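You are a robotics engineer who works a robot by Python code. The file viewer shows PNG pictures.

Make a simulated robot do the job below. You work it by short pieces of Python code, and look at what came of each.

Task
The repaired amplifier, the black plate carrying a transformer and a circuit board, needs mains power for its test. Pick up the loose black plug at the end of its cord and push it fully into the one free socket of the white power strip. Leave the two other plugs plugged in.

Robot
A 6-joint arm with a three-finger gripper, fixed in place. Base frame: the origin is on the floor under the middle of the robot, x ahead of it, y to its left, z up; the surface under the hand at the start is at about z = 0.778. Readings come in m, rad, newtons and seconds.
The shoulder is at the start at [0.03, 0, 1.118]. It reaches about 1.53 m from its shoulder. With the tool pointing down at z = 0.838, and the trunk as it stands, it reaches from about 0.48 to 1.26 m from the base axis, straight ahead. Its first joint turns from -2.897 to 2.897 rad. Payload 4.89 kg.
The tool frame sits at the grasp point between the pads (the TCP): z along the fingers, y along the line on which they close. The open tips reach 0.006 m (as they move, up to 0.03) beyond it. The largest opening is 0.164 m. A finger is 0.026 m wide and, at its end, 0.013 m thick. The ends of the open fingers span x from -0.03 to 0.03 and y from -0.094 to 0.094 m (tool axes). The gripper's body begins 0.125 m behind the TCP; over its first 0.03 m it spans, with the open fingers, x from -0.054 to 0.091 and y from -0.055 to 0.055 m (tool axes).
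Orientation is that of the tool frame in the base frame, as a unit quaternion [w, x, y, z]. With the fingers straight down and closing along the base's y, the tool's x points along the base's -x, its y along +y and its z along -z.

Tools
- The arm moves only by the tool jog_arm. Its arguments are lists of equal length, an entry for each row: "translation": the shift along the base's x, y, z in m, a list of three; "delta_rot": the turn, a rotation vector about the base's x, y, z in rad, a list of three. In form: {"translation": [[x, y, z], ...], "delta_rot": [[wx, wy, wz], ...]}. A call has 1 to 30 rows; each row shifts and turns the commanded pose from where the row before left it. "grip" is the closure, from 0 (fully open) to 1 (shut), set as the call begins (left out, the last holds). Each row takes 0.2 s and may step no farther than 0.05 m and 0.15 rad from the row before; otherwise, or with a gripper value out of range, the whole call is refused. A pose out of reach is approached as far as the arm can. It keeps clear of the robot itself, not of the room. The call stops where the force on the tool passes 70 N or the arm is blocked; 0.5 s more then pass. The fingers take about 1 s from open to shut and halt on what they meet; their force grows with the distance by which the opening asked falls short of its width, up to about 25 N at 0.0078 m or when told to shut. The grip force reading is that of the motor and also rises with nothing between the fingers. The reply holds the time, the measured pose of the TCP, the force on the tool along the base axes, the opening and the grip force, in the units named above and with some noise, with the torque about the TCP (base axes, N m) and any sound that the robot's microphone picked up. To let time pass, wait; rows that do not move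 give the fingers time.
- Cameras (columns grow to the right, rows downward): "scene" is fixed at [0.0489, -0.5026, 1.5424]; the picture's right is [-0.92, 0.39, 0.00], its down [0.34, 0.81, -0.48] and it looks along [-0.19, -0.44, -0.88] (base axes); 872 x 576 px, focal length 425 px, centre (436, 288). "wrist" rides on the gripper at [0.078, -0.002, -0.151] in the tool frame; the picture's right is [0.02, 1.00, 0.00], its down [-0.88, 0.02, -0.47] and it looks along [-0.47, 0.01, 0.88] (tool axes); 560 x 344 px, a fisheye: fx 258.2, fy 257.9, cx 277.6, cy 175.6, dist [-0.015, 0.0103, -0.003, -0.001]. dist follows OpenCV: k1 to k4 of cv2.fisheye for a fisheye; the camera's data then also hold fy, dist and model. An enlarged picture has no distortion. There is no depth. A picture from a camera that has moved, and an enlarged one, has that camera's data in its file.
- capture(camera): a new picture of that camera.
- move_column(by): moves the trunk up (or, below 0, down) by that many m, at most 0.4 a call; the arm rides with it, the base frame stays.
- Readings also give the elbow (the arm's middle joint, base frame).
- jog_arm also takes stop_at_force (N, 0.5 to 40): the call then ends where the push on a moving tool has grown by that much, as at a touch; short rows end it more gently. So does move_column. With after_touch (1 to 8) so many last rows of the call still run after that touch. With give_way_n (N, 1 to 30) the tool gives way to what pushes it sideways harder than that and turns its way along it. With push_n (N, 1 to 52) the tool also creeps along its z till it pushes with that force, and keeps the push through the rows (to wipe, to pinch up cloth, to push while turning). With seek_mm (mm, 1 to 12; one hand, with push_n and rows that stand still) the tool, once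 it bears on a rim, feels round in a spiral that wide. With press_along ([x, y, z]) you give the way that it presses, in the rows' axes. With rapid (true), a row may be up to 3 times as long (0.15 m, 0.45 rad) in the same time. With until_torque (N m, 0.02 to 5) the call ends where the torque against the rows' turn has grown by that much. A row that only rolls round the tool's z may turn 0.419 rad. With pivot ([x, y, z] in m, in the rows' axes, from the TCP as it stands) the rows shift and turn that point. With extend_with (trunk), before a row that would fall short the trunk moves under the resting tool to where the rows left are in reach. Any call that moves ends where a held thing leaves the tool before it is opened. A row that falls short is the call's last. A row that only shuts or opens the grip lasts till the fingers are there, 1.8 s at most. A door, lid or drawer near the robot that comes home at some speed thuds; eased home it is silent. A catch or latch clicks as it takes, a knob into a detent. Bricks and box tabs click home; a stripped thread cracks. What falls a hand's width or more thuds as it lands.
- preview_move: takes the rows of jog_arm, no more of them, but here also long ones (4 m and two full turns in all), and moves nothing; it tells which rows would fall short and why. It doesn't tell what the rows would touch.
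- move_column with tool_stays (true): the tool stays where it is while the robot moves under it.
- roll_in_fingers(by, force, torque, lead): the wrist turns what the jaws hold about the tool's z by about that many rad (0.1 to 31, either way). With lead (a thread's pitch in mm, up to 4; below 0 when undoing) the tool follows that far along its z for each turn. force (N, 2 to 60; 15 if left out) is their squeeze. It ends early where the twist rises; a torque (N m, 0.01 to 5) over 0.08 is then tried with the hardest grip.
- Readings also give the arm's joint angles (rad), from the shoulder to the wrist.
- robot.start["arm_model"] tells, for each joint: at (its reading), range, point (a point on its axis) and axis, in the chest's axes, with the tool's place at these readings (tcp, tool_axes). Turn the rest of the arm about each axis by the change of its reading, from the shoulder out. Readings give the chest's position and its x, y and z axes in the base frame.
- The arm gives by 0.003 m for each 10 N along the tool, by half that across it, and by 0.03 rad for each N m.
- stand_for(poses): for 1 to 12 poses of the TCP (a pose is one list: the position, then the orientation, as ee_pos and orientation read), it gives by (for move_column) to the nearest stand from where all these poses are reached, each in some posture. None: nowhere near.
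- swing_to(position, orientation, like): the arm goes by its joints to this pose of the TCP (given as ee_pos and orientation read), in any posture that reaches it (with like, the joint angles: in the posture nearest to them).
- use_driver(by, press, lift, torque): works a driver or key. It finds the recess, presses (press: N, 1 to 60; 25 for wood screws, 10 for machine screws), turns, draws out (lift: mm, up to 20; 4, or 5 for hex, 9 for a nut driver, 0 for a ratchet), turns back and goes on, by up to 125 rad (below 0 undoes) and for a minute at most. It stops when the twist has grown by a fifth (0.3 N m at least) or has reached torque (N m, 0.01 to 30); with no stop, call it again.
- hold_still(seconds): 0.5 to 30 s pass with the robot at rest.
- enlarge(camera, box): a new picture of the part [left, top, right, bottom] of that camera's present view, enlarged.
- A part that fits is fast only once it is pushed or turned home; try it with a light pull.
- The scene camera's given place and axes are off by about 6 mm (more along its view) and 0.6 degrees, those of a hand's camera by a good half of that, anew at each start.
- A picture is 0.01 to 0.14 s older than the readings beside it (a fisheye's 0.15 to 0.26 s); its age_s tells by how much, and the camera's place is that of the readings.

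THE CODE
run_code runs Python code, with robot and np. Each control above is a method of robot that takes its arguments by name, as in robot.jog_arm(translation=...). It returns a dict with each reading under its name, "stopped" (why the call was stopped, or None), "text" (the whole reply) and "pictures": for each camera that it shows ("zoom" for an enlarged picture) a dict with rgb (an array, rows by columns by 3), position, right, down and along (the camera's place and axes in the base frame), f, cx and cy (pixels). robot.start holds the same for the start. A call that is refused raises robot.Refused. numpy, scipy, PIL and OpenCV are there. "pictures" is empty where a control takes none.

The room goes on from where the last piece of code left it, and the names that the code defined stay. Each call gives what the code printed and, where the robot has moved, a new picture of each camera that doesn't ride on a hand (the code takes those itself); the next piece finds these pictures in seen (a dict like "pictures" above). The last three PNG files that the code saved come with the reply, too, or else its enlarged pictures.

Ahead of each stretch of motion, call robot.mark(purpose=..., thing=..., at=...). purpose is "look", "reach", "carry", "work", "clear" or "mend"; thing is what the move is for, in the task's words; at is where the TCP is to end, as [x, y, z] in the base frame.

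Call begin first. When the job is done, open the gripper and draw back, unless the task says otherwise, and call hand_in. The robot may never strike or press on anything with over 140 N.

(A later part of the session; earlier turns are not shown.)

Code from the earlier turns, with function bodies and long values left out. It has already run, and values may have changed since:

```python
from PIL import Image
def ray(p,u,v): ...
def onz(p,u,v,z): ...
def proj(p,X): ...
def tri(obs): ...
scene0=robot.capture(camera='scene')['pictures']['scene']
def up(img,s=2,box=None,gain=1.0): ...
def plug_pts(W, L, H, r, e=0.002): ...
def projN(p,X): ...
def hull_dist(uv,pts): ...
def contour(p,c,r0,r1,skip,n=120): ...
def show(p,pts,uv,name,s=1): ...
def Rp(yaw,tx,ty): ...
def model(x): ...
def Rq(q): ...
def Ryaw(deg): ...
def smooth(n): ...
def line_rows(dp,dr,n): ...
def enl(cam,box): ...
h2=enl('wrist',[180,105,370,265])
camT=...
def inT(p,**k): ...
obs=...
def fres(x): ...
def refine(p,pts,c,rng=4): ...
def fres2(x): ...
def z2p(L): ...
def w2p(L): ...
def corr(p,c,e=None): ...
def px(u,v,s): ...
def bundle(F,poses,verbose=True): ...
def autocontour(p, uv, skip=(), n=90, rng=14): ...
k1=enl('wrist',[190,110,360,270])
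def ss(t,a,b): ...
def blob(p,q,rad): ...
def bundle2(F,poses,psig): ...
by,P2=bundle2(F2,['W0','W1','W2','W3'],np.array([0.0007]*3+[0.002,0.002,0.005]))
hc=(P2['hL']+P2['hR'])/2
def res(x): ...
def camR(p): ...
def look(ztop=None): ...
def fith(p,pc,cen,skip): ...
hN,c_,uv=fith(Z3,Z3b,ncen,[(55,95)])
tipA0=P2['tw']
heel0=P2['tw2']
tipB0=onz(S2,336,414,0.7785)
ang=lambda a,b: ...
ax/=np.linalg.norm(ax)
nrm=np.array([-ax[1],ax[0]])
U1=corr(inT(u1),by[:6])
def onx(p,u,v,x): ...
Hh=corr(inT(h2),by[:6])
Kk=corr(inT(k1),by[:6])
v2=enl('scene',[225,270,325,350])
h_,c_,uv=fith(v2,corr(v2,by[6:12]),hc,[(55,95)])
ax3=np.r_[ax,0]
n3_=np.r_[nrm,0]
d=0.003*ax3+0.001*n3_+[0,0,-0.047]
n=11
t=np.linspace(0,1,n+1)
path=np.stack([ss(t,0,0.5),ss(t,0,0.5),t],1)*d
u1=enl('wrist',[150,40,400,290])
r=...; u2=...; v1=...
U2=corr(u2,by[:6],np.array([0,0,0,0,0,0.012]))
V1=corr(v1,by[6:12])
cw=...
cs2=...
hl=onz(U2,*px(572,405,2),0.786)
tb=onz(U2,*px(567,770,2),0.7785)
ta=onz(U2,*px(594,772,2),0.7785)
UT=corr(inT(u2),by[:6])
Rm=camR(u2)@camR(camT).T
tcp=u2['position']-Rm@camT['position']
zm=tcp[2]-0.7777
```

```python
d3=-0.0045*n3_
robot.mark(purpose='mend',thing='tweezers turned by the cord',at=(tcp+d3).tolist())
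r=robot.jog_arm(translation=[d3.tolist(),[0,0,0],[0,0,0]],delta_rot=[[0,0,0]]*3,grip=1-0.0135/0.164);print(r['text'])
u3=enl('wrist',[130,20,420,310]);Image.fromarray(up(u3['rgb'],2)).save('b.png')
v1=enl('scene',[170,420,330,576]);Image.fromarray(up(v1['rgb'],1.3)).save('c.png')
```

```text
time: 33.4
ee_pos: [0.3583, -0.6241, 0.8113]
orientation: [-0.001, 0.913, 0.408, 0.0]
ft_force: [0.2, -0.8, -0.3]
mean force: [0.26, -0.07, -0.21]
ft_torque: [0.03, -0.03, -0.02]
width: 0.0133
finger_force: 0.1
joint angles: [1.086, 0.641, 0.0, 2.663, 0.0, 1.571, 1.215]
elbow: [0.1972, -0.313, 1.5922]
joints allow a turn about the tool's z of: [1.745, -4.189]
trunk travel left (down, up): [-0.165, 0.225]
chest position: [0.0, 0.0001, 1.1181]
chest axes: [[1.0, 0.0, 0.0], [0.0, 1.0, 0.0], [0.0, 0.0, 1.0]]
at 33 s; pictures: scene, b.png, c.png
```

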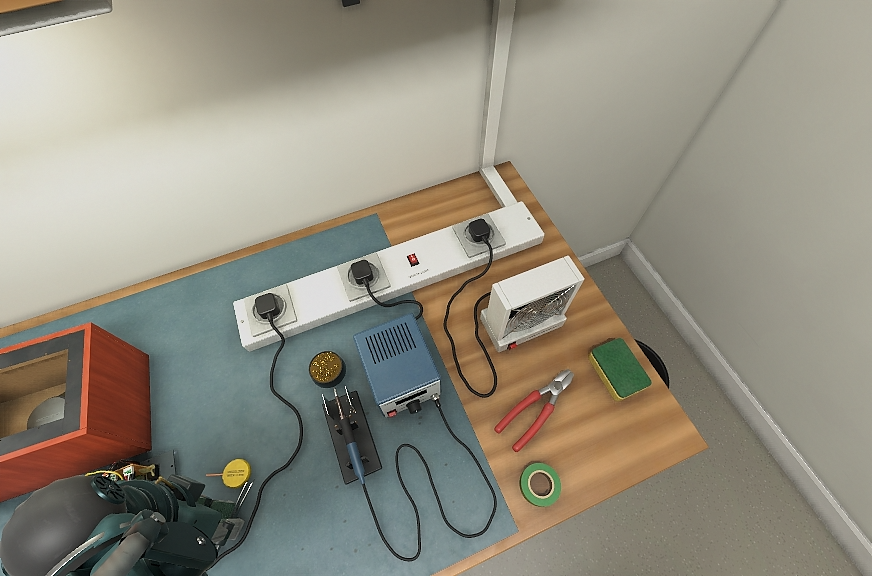

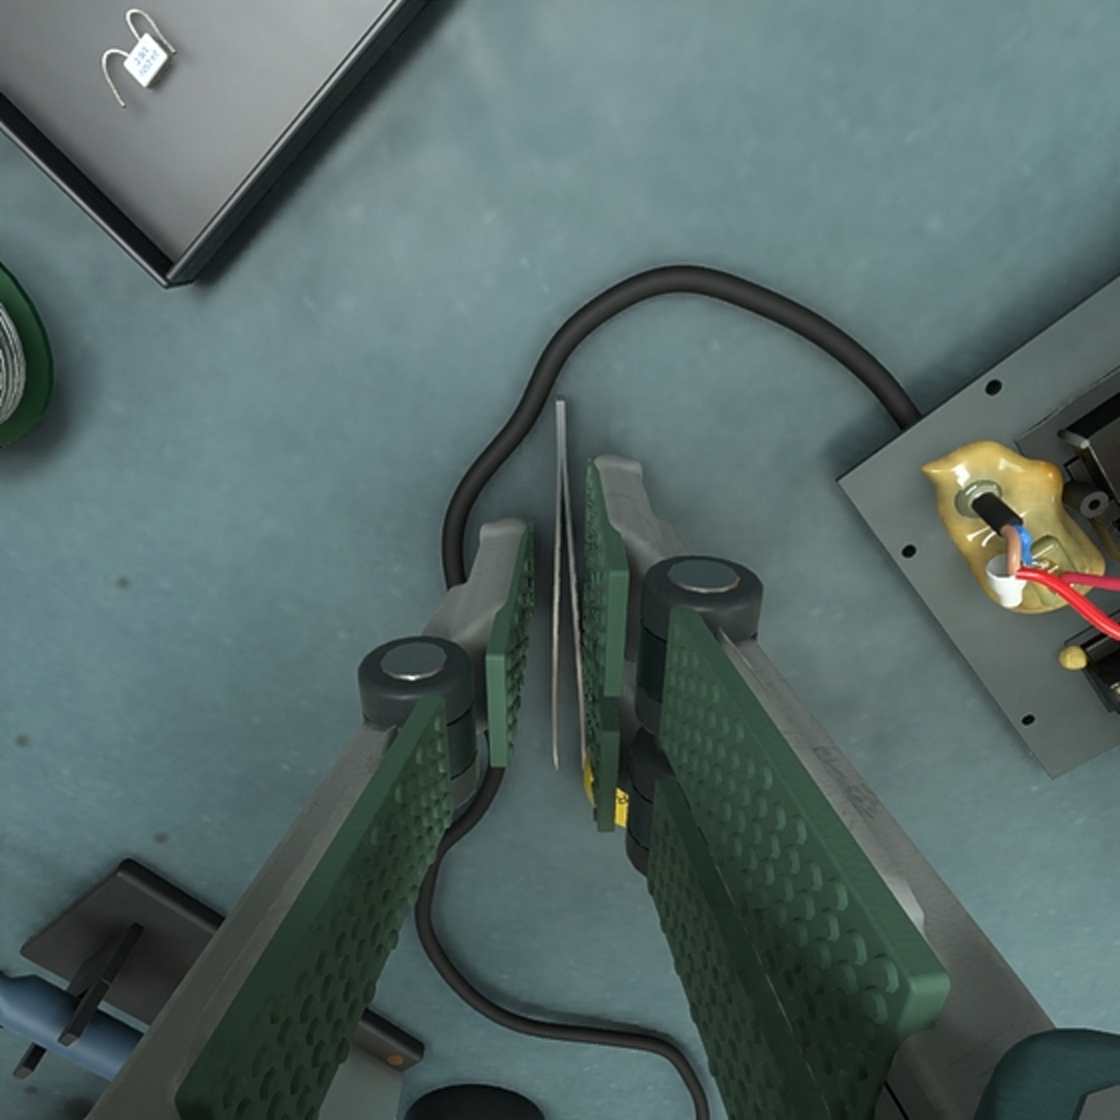

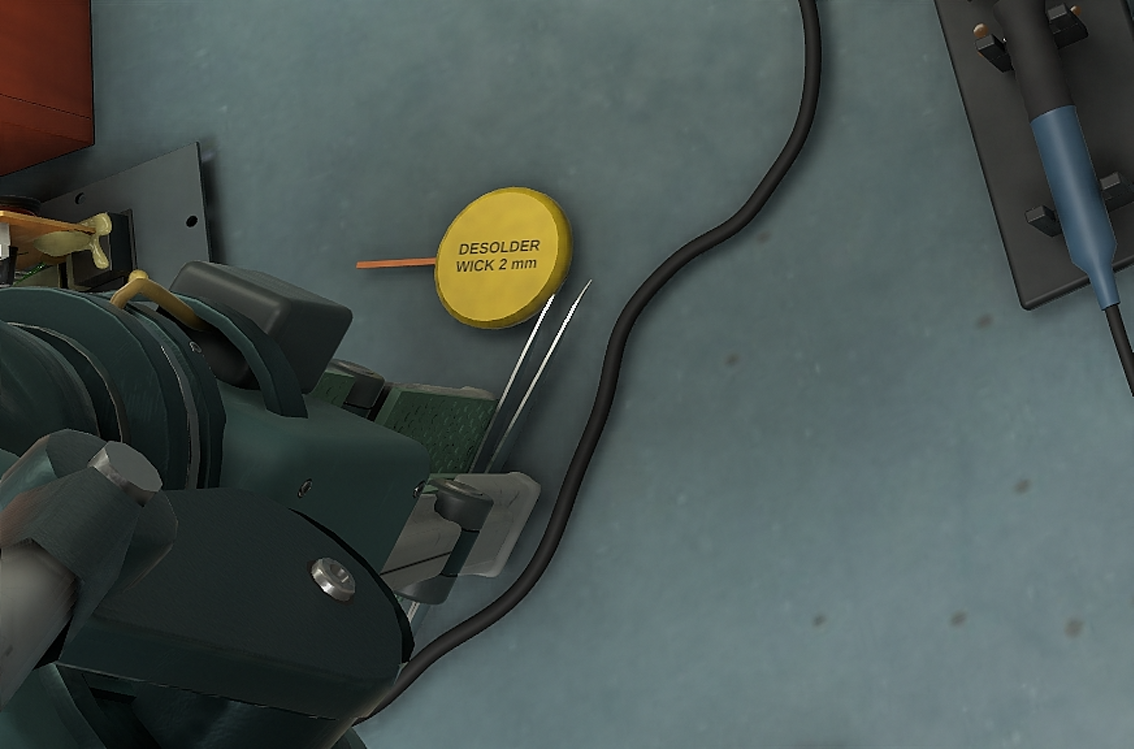

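```python
U3=corr(u3,by[:6],np.array([-0.001,0,0,0,0,0.012]));V1=corr(v1,by[6:12])
print('amp corner',onz(U3,*px(837,480,2),0.7898))
cw=np.array([onz(U3,*px(*q,2),0.781) for q in [(908,418),(870,370),(820,330),(750,293),(690,278),(630,291),(575,330),(543,380),(520,427),(478,475),(456,525),(455,570)]])
cs2=np.array([onz(V1,*px(*q,1.3),0.781) for q in [(420,663),(480,622),(530,578),(560,518),(590,435),(613,355),(640,298),(685,255),(735,224),(790,150)]])
print(cw,cs2)
cordp=np.vstack([cw[:9],cs2[1:]])[:,:2];L=np.r_[0,np.cumsum(np.linalg.norm(np.diff(cordp,axis=0),axis=1))];l=np.arange(0,L[-1],0.002);cordp=np.stack([np.interp(l,L,cordp[:,i]) for i in(0,1)],1)
tip0=((tipA0+tipB0)/2)[:2];c0=(tip0+heel0[:2])/2;a0=ang(tip0,heel0);print(c0,a0)
def boxd(Pt,c,a,s0,s1,n0,n1):
    u=np.array([np.cos(a),np.sin(a)]);v=np.array([-u[1],u[0]]);s_=(Pt-c)@u;n_=(Pt-c)@v
    return np.hypot(np.maximum(0,np.maximum(s0-s_,s_-s1)),np.maximum(0,np.maximum(n0-n_,n_-n1))).min()
ampP=np.array([(0.4256,-0.6483),(0.4256,-0.66),(0.44,-0.6483)]);best=[]
for a_ in np.arange(4,26,1.):
  for x_ in np.arange(0.355,0.39,0.001):
    for y_ in np.arange(-0.65,-0.6,0.001):
        c=np.array([x_,y_]);ar=np.radians(a_)
        if boxd(cordp,c,ar,-0.058,0.058,-0.0045,0.0045)<0.0033+0.004:continue
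        if boxd(ampP,c,ar,-0.016,0.044,-0.021,0)<0.006:continue
        best.append((max(np.linalg.norm(c-c0)/0.05,abs(a_-a0)/30),a_,x_,y_,np.linalg.norm(c-c0),boxd(cordp,c,ar,0.001,0.027,0,0.021)))
best.sort();print(np.array(best[:10]))
UT=corr(inT(u3),by[:6]);Rm=camR(u3)@camR(camT).T;tcp=u3['position']-Rm@camT['position'];zm=tcp[2]-0.7777;print(tcp)
print(np.array([onz(UT,*px(*q,2),zm-0.008) for q in [(560,401),(557,600),(575,600)]]),onz(UT,*px(556,768,2),zm-0.001))
```

```text
amp corner [ 0.4272 -0.6476  0.7898]
[[ 0.449  -0.6494  0.781 ]
 [ 0.4475 -0.6335  0.781 ]
 [ 0.4431 -0.6183  0.781 ]
 [ 0.4351 -0.6015  0.781 ]
 [ 0.4266 -0.5903  0.781 ]
 [ 0.4148 -0.5839  0.781 ]
 [ 0.4001 -0.5823  0.781 ]
 [ 0.3871 -0.5861  0.781 ]
 [ 0.3756 -0.5909  0.781 ]
 [ 0.3595 -0.5931  0.781 ]
 [ 0.346  -0.5992  0.781 ]
 [ 0.3369 -0.6082  0.781 ]] [[ 0.3815 -0.5872  0.781 ]
 [ 0.3622 -0.591   0.781 ]
 [ 0.3454 -0.5969  0.781 ]
 [ 0.3334 -0.6099  0.781 ]
 [ 0.3198 -0.6299  0.781 ]
 [ 0.3081 -0.6506  0.781 ]
 [ 0.2961 -0.6643  0.781 ]
 [ 0.2792 -0.6717  0.781 ]
 [ 0.2612 -0.6747  0.781 ]
 [ 0.238  -0.6909  0.781 ]]
[ 0.3502 -0.6143] 2.3447025637837036
[[ 0.5973 20.      0.375  -0.631   0.0299  0.0165]
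 [ 0.6034 20.      0.376  -0.63    0.0302  0.0159]
 [ 0.6046 20.      0.374  -0.633   0.0302  0.0181]
 [ 0.6087 19.      0.375  -0.632   0.0304  0.0177]
 [ 0.6087 20.      0.375  -0.632   0.0304  0.0175]
 [ 0.614  19.      0.376  -0.631   0.0307  0.0171]
 [ 0.614  20.      0.376  -0.631   0.0307  0.0169]
 [ 0.6144 20.      0.372  -0.636   0.0307  0.0202]
 [ 0.6151 20.      0.373  -0.635   0.0308  0.0196]
 [ 0.6172 19.      0.374  -0.634   0.0309  0.0193]]
[ 0.3595 -0.6241  0.8111]
[[ 0.0439 -0.0003  0.0254]
 [-0.0082 -0.0004  0.0254]
 [-0.0081  0.0044  0.0254]] [-0.0708 -0.0001  0.0324]
at 33 s; pictures: none, as the robot has not moved
```

```python
goal=np.array([0.3877,-0.6284,0.8105])
robot.mark(purpose='mend',thing='tweezers turned by the cord',at=goal.tolist())
d4=-0.0018*n3_+[0,0,-0.0006]
r=robot.jog_arm(translation=[d4.tolist(),[0,0,0],[0,0,0]],delta_rot=[[0,0,0]]*3,grip=1.0);print(r['text'])
u4=enl('wrist',[200,70,360,230]);Image.fromarray(up(u4['rgb'],1.6)).save('a.png')
Rm=camR(u4)@camR(camT).T;tcp=u4['position']-Rm@camT['position'];print(tcp)
if r['width']>0.002:
    n=9;t=np.linspace(0,1,n+1);d=goal-tcp
    path=np.stack([d[0]*ss(t,0.1,0.95),d[1]*ss(t,0.4,0.95),0.003*(ss(t,0,0.2)-ss(t,0.75,1))],1);yaw=np.radians(-29)*np.diff(ss(t,0,0.9))
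    r=robot.jog_arm(translation=np.diff(path,axis=0).tolist(),delta_rot=[[0,0,float(a_)] for a_ in yaw]);print(r['text'])
    u5=enl('wrist',[130,20,420,310]);Image.fromarray(up(u5['rgb'],2)).save('b.png')
    v1=enl('scene',[170,420,330,576]);Image.fromarray(up(v1['rgb'],1.3)).save('c.png')
```

```text
time: 34.1
ee_pos: [0.359, -0.625, 0.8109]
orientation: [-0.001, 0.913, 0.408, -0.001]
ft_force: [-0.7, 0.4, 1.7]
mean force: [-0.11, 0.93, 2.17]
ft_torque: [0.0, 0.0, 0.03]
width: 0.0029
finger_force: 24.4
joint angles: [1.086, 0.642, 0.0, 2.663, -0.002, 1.571, 1.215]
elbow: [0.1957, -0.311, 1.5949]
joints allow a turn about the tool's z of: [1.745, -4.189]
trunk travel left (down, up): [-0.165, 0.225]
chest position: [0.0, 0.0002, 1.1182]
chest axes: [[1.0, 0.0, 0.0], [0.0, 1.0, -0.0001], [0.0, 0.0001, 1.0]]
[ 0.3596 -0.6255  0.8105]
time: 36.2
ee_pos: [0.3874, -0.6275, 0.8101]
orientation: [0.001, 0.986, 0.165, 0.001]
ft_force: [-0.5, 0.0, -0.5]
ft_torque: [0.03, 0.02, -0.03]
width: 0.0029
finger_force: 24.4
joint angles: [1.054, 0.654, 0.0, 2.644, -0.002, 1.569, 1.756]
elbow: [0.2105, -0.3163, 1.5861]
joints allow a turn about the tool's z of: [1.222, -4.712]
trunk travel left (down, up): [-0.165, 0.225]
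chest position: [0.0, 0.0001, 1.1182]
chest axes: [[1.0, 0.0, 0.0], [0.0, 1.0, 0.0], [0.0, 0.0, 1.0]]
at 36 s; pictures: scene, a.png, b.png, c.png
```

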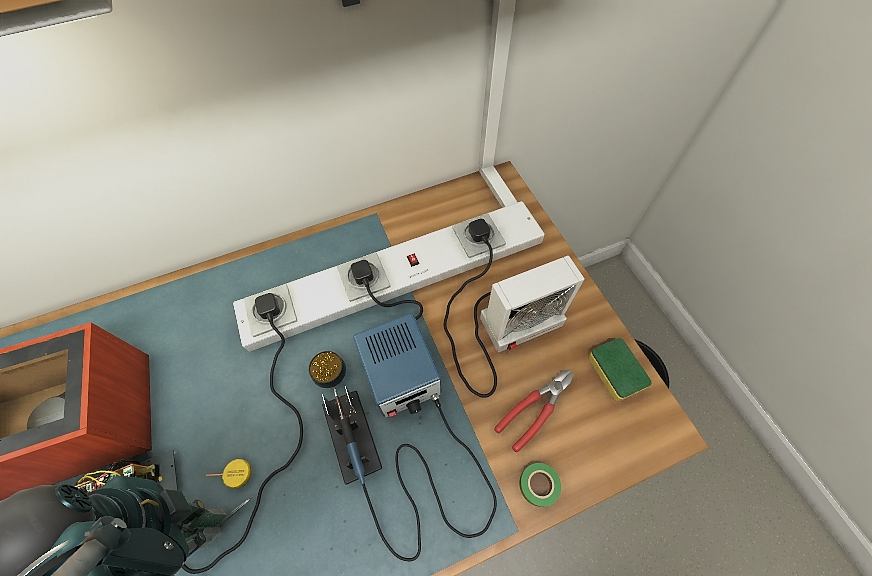

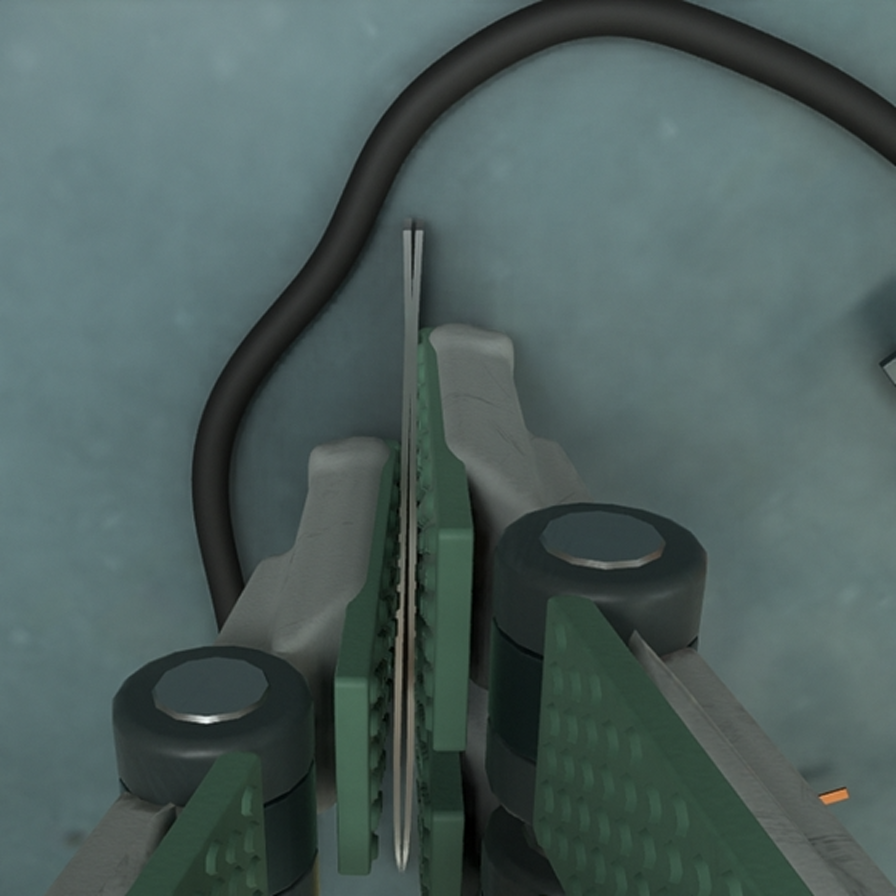

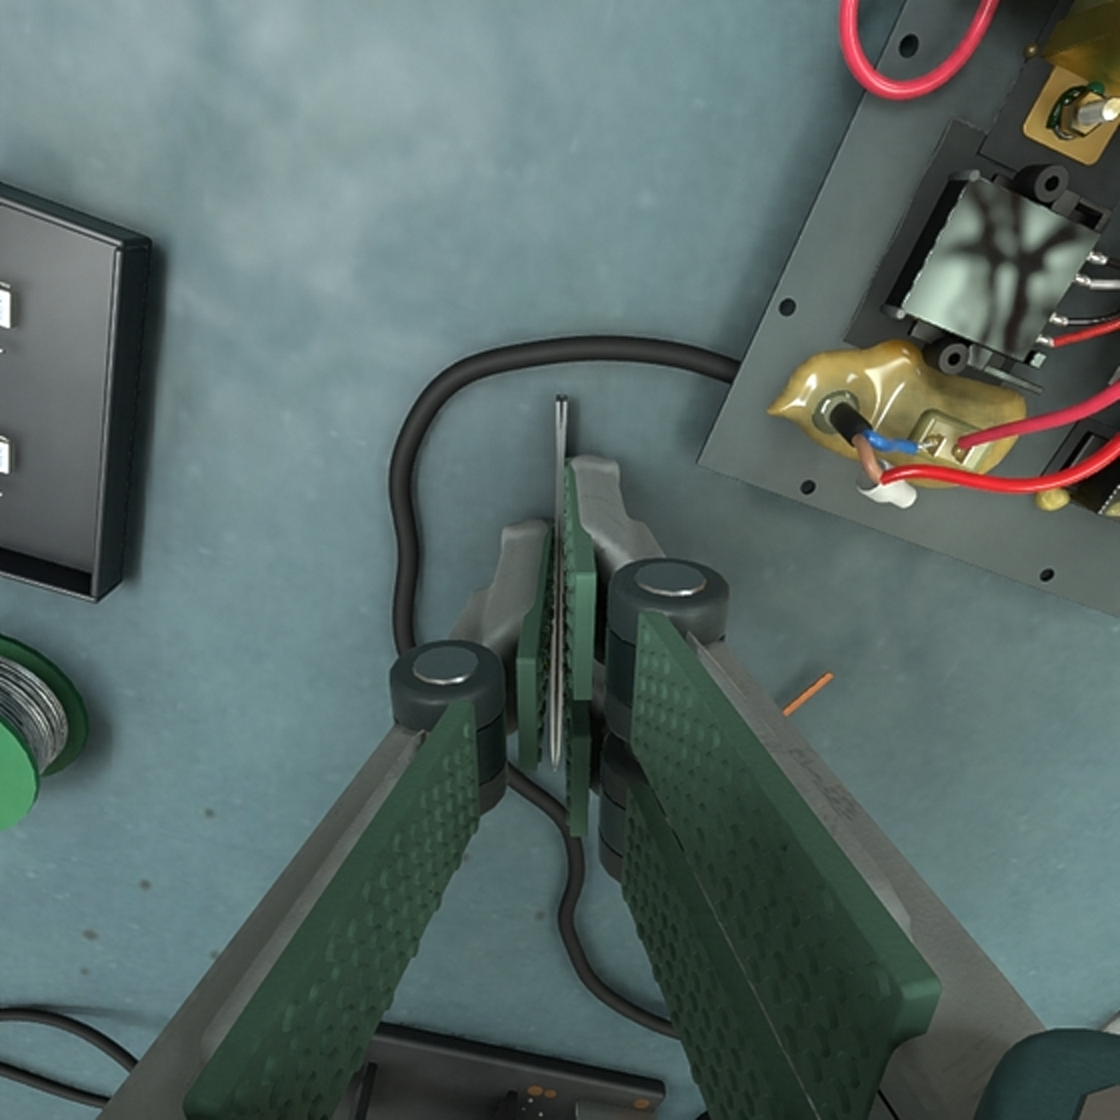

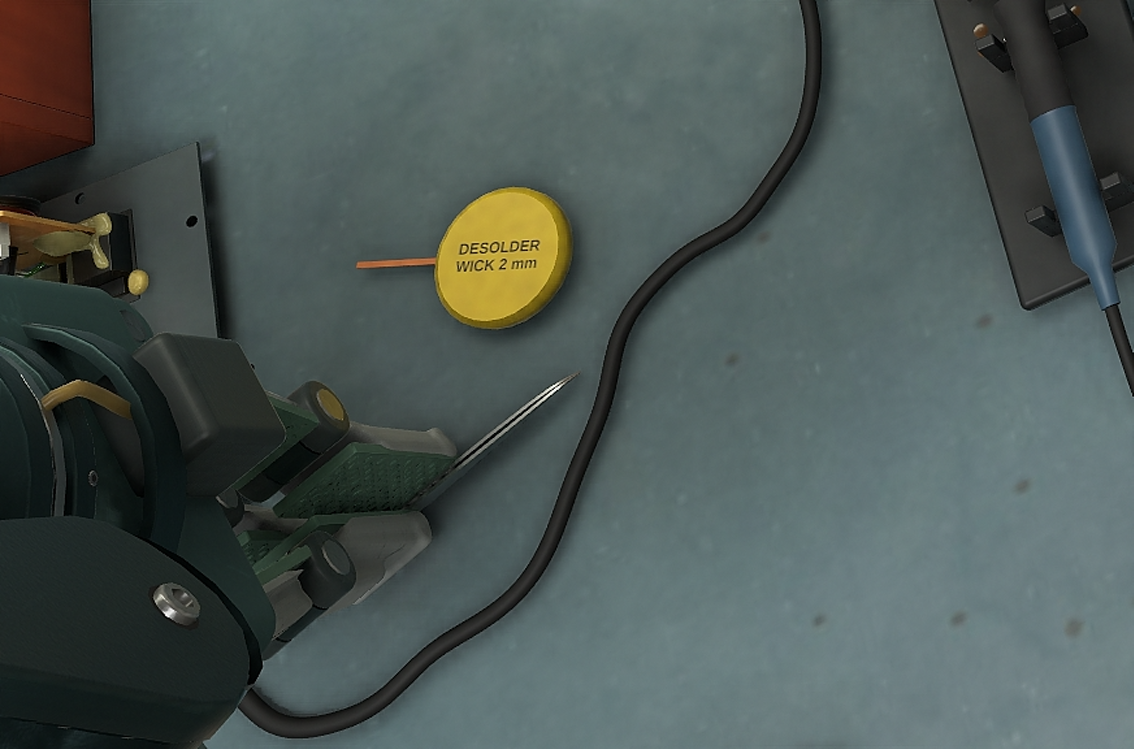

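```python
robot.mark(purpose='clear',thing='tweezers',at=[0.3877,-0.6284,0.96])
r=robot.jog_arm(translation=[[0,0,0]],delta_rot=[[0,0,0]],grip=1-0.018/0.164);print(r['width'],r['ft_force'])
u5=enl('wrist',[200,70,360,230]);Image.fromarray(up(u5['rgb'],1.6)).save('a.png')
assert r['width']>0.014
r=robot.jog_arm(translation=[[0,0,z] for z in(0.004,0.010,0.018,0.024,0.024)],delta_rot=[[0,0,0]]*5)
r=robot.jog_arm(translation=[[0,0,z] for z in(0.022,0.022,0.016,0.010)],delta_rot=[[0,0,0]]*4,grip=0.0);print(r['text'])
u6=enl('wrist',[180,30,380,230]);Image.fromarray(up(u6['rgb'],2)).save('b.png')
v1=enl('scene',[170,420,330,576]);Image.fromarray(up(v1['rgb'],1.3)).save('c.png')
```

```text
0.0181 [-0.3, -0.1, -0.3]
time: 40.1
ee_pos: [0.3876, -0.6284, 0.9592]
orientation: [-0.001, 0.986, 0.166, 0.001]
ft_force: [-0.1, 1.0, -0.2]
ft_torque: [0.0, 0.01, 0.02]
width: 0.1639
finger_force: 0.1
joint angles: [1.054, 0.435, 0.0, 2.389, 0.002, 1.573, 1.754]
elbow: [0.1538, -0.218, 1.6545]
joints allow a turn about the tool's z of: [1.222, -4.712]
trunk travel left (down, up): [-0.165, 0.225]
chest position: [0.0, 0.0002, 1.1181]
chest axes: [[1.0, 0.0, 0.0], [0.0, 1.0, -0.0001], [0.0, 0.0001, 1.0]]
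at 40 s; pictures: scene, a.png, b.png, c.png
```

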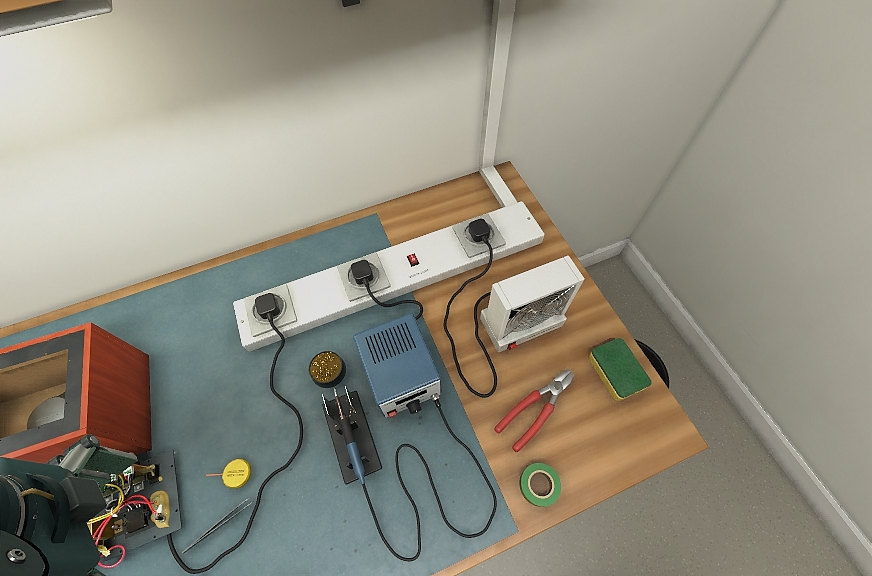

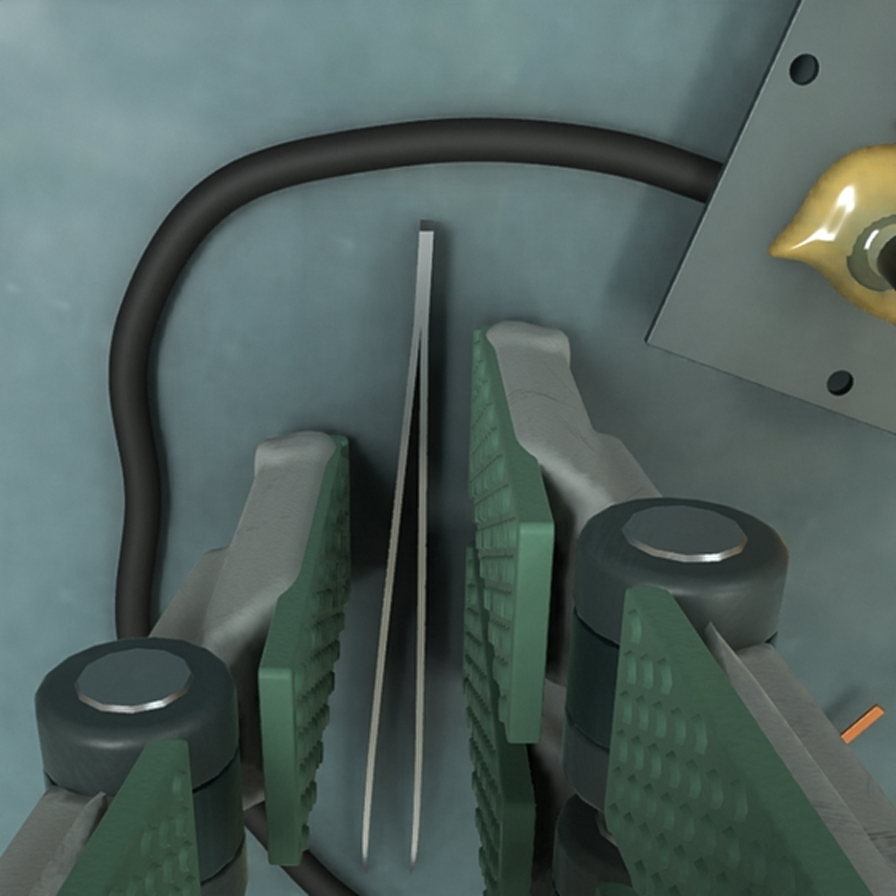

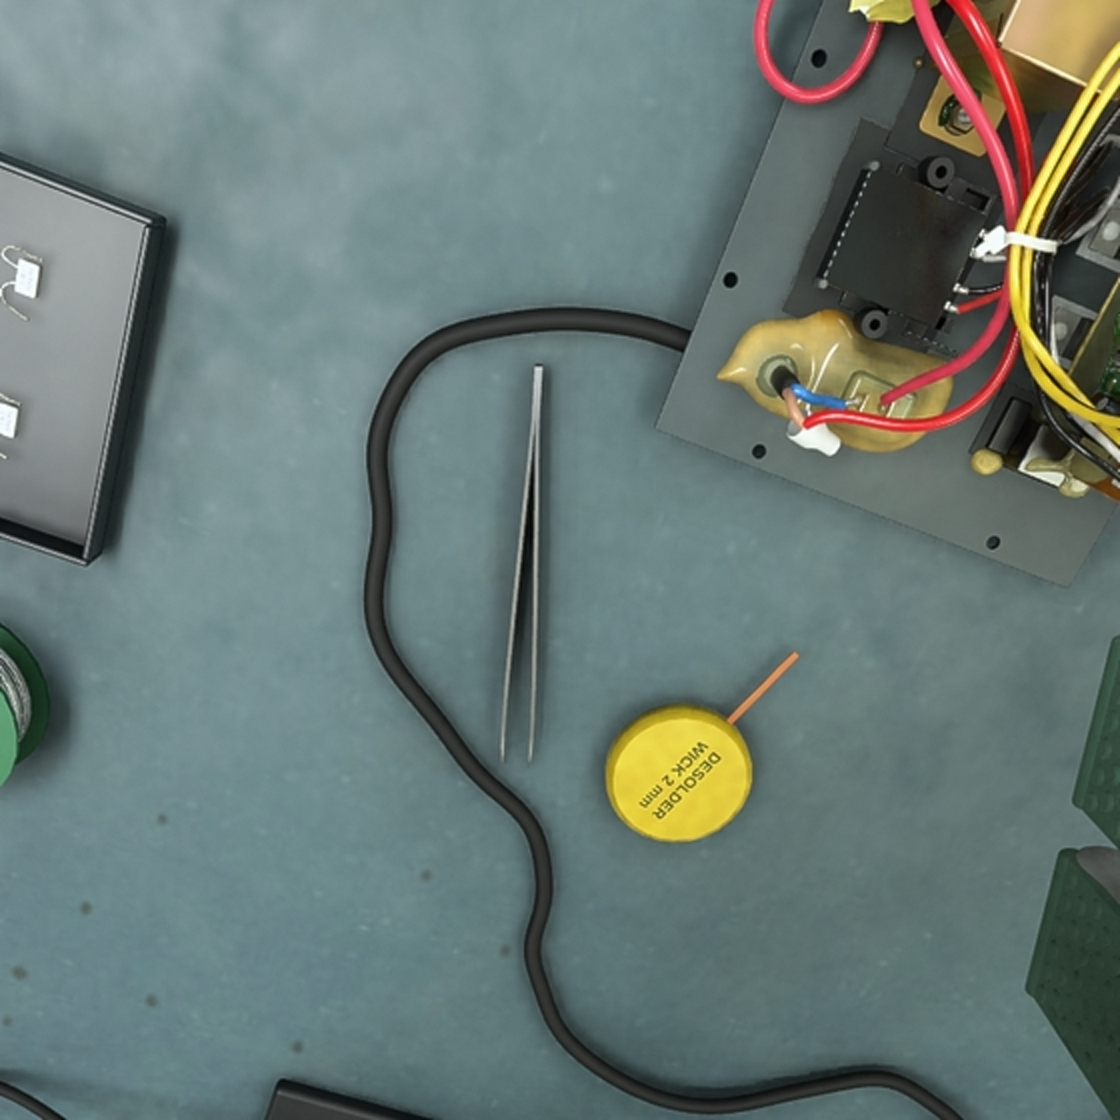

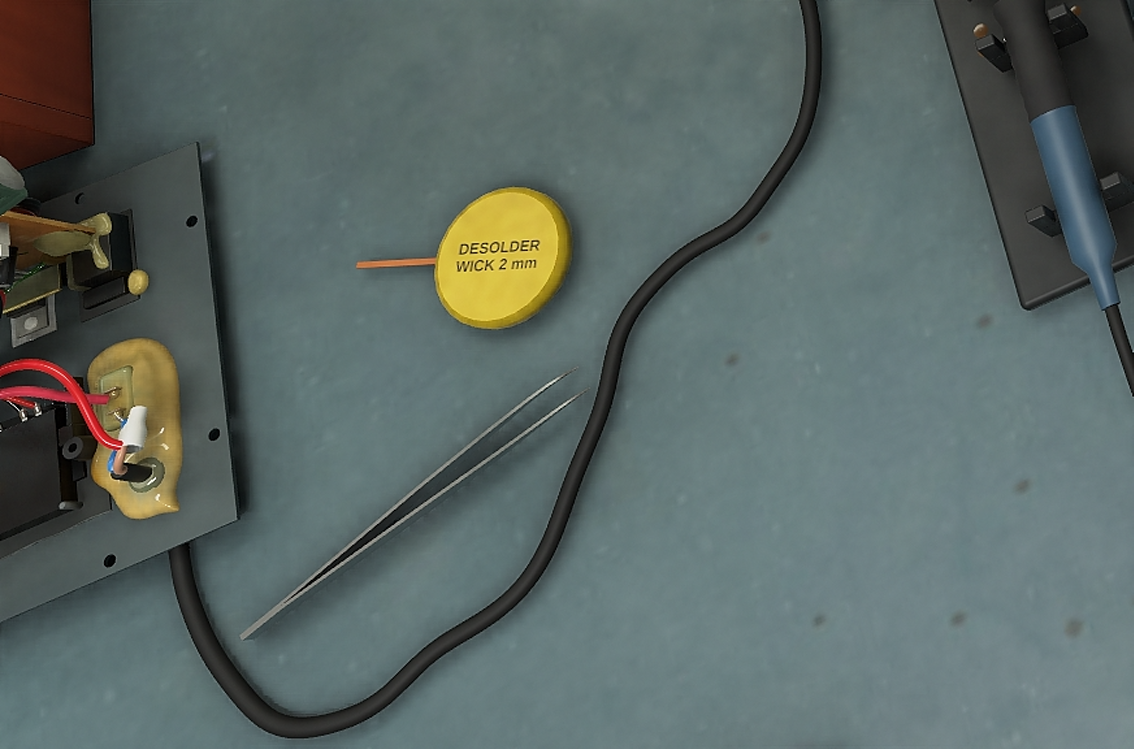

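```python
V1=corr(v1,by[6:12]);ta=onz(V1,*px(578,368,1.3),0.7785);tb=onz(V1,*px(585,391,1.3),0.7785);hl=onz(V1,*px(241,637,1.3),0.786);tm=(ta+tb)/2
print('turn',ang(tm,hl)-a0,'centre shift',np.linalg.norm(((tm+hl)/2)[:2]-c0),'tips',np.linalg.norm(tm[:2]-tip0),'heel',np.linalg.norm(hl-heel0))
v2=enl('scene',[225,270,325,350]);h_,c_,uv=fith(v2,corr(v2,by[6:12]),hc,[(55,95)]);print('plug top above socket face',h_,'neighbour',hN)
sc=robot.capture(camera='scene')['pictures']['scene']
Image.fromarray(((sc['rgb'].astype(int)+scene0['rgb'])//2).astype(np.uint8)).save('a.png')
Image.fromarray(enl('scene',[220,180,560,370])['rgb']).save('b.png');Image.fromarray(v2['rgb']).save('c.png')
```

```text
turn 14.0678251402525 centre shift 0.030344381797221535 tips 0.04127190830936468 heel 0.023078181992352623
plug top above socket face 0.02320451585386617 neighbour 0.024309398428266633
at 40 s; pictures: a.png, b.png, c.png
```

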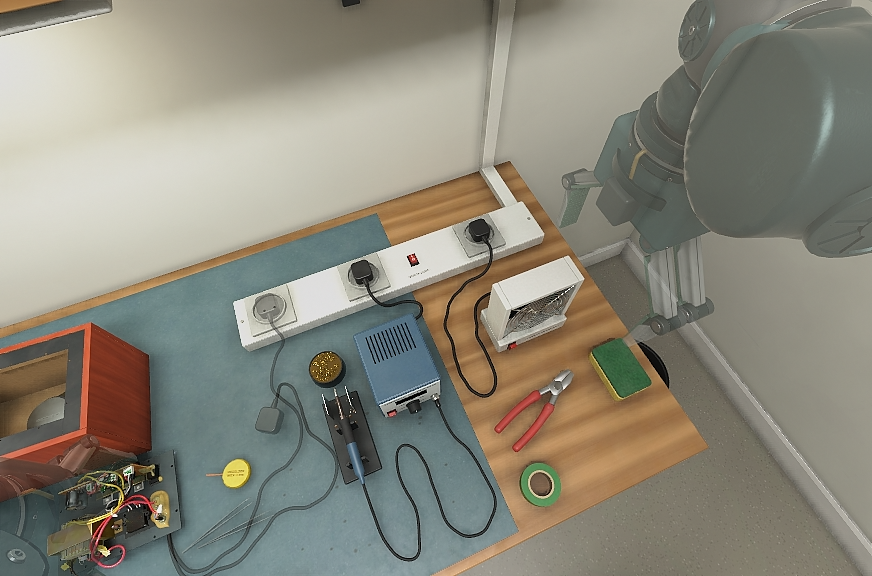

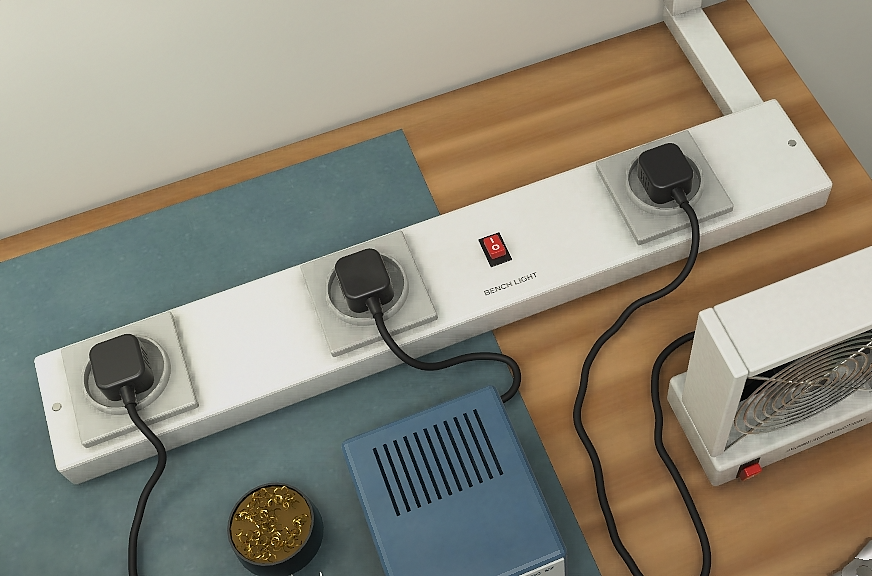

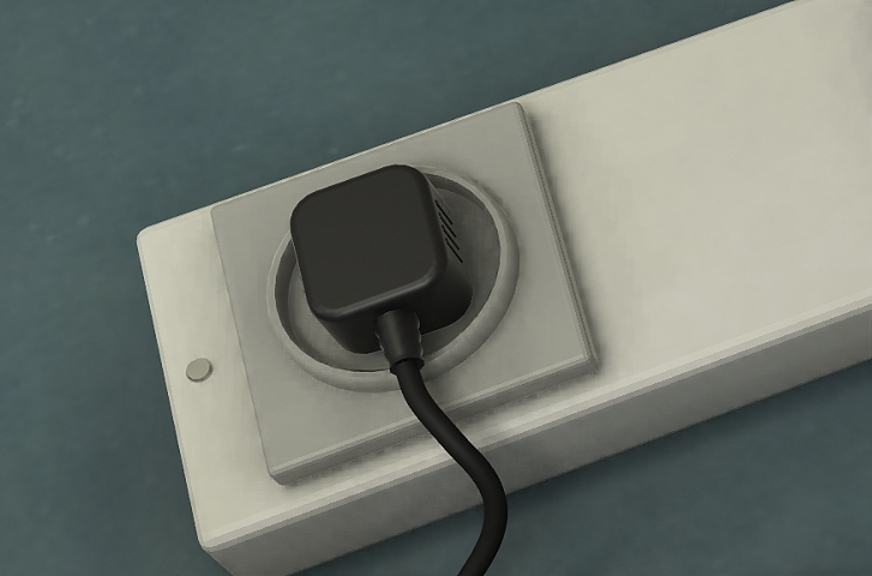

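Request:
hand_in()

```text
Handed in.
```

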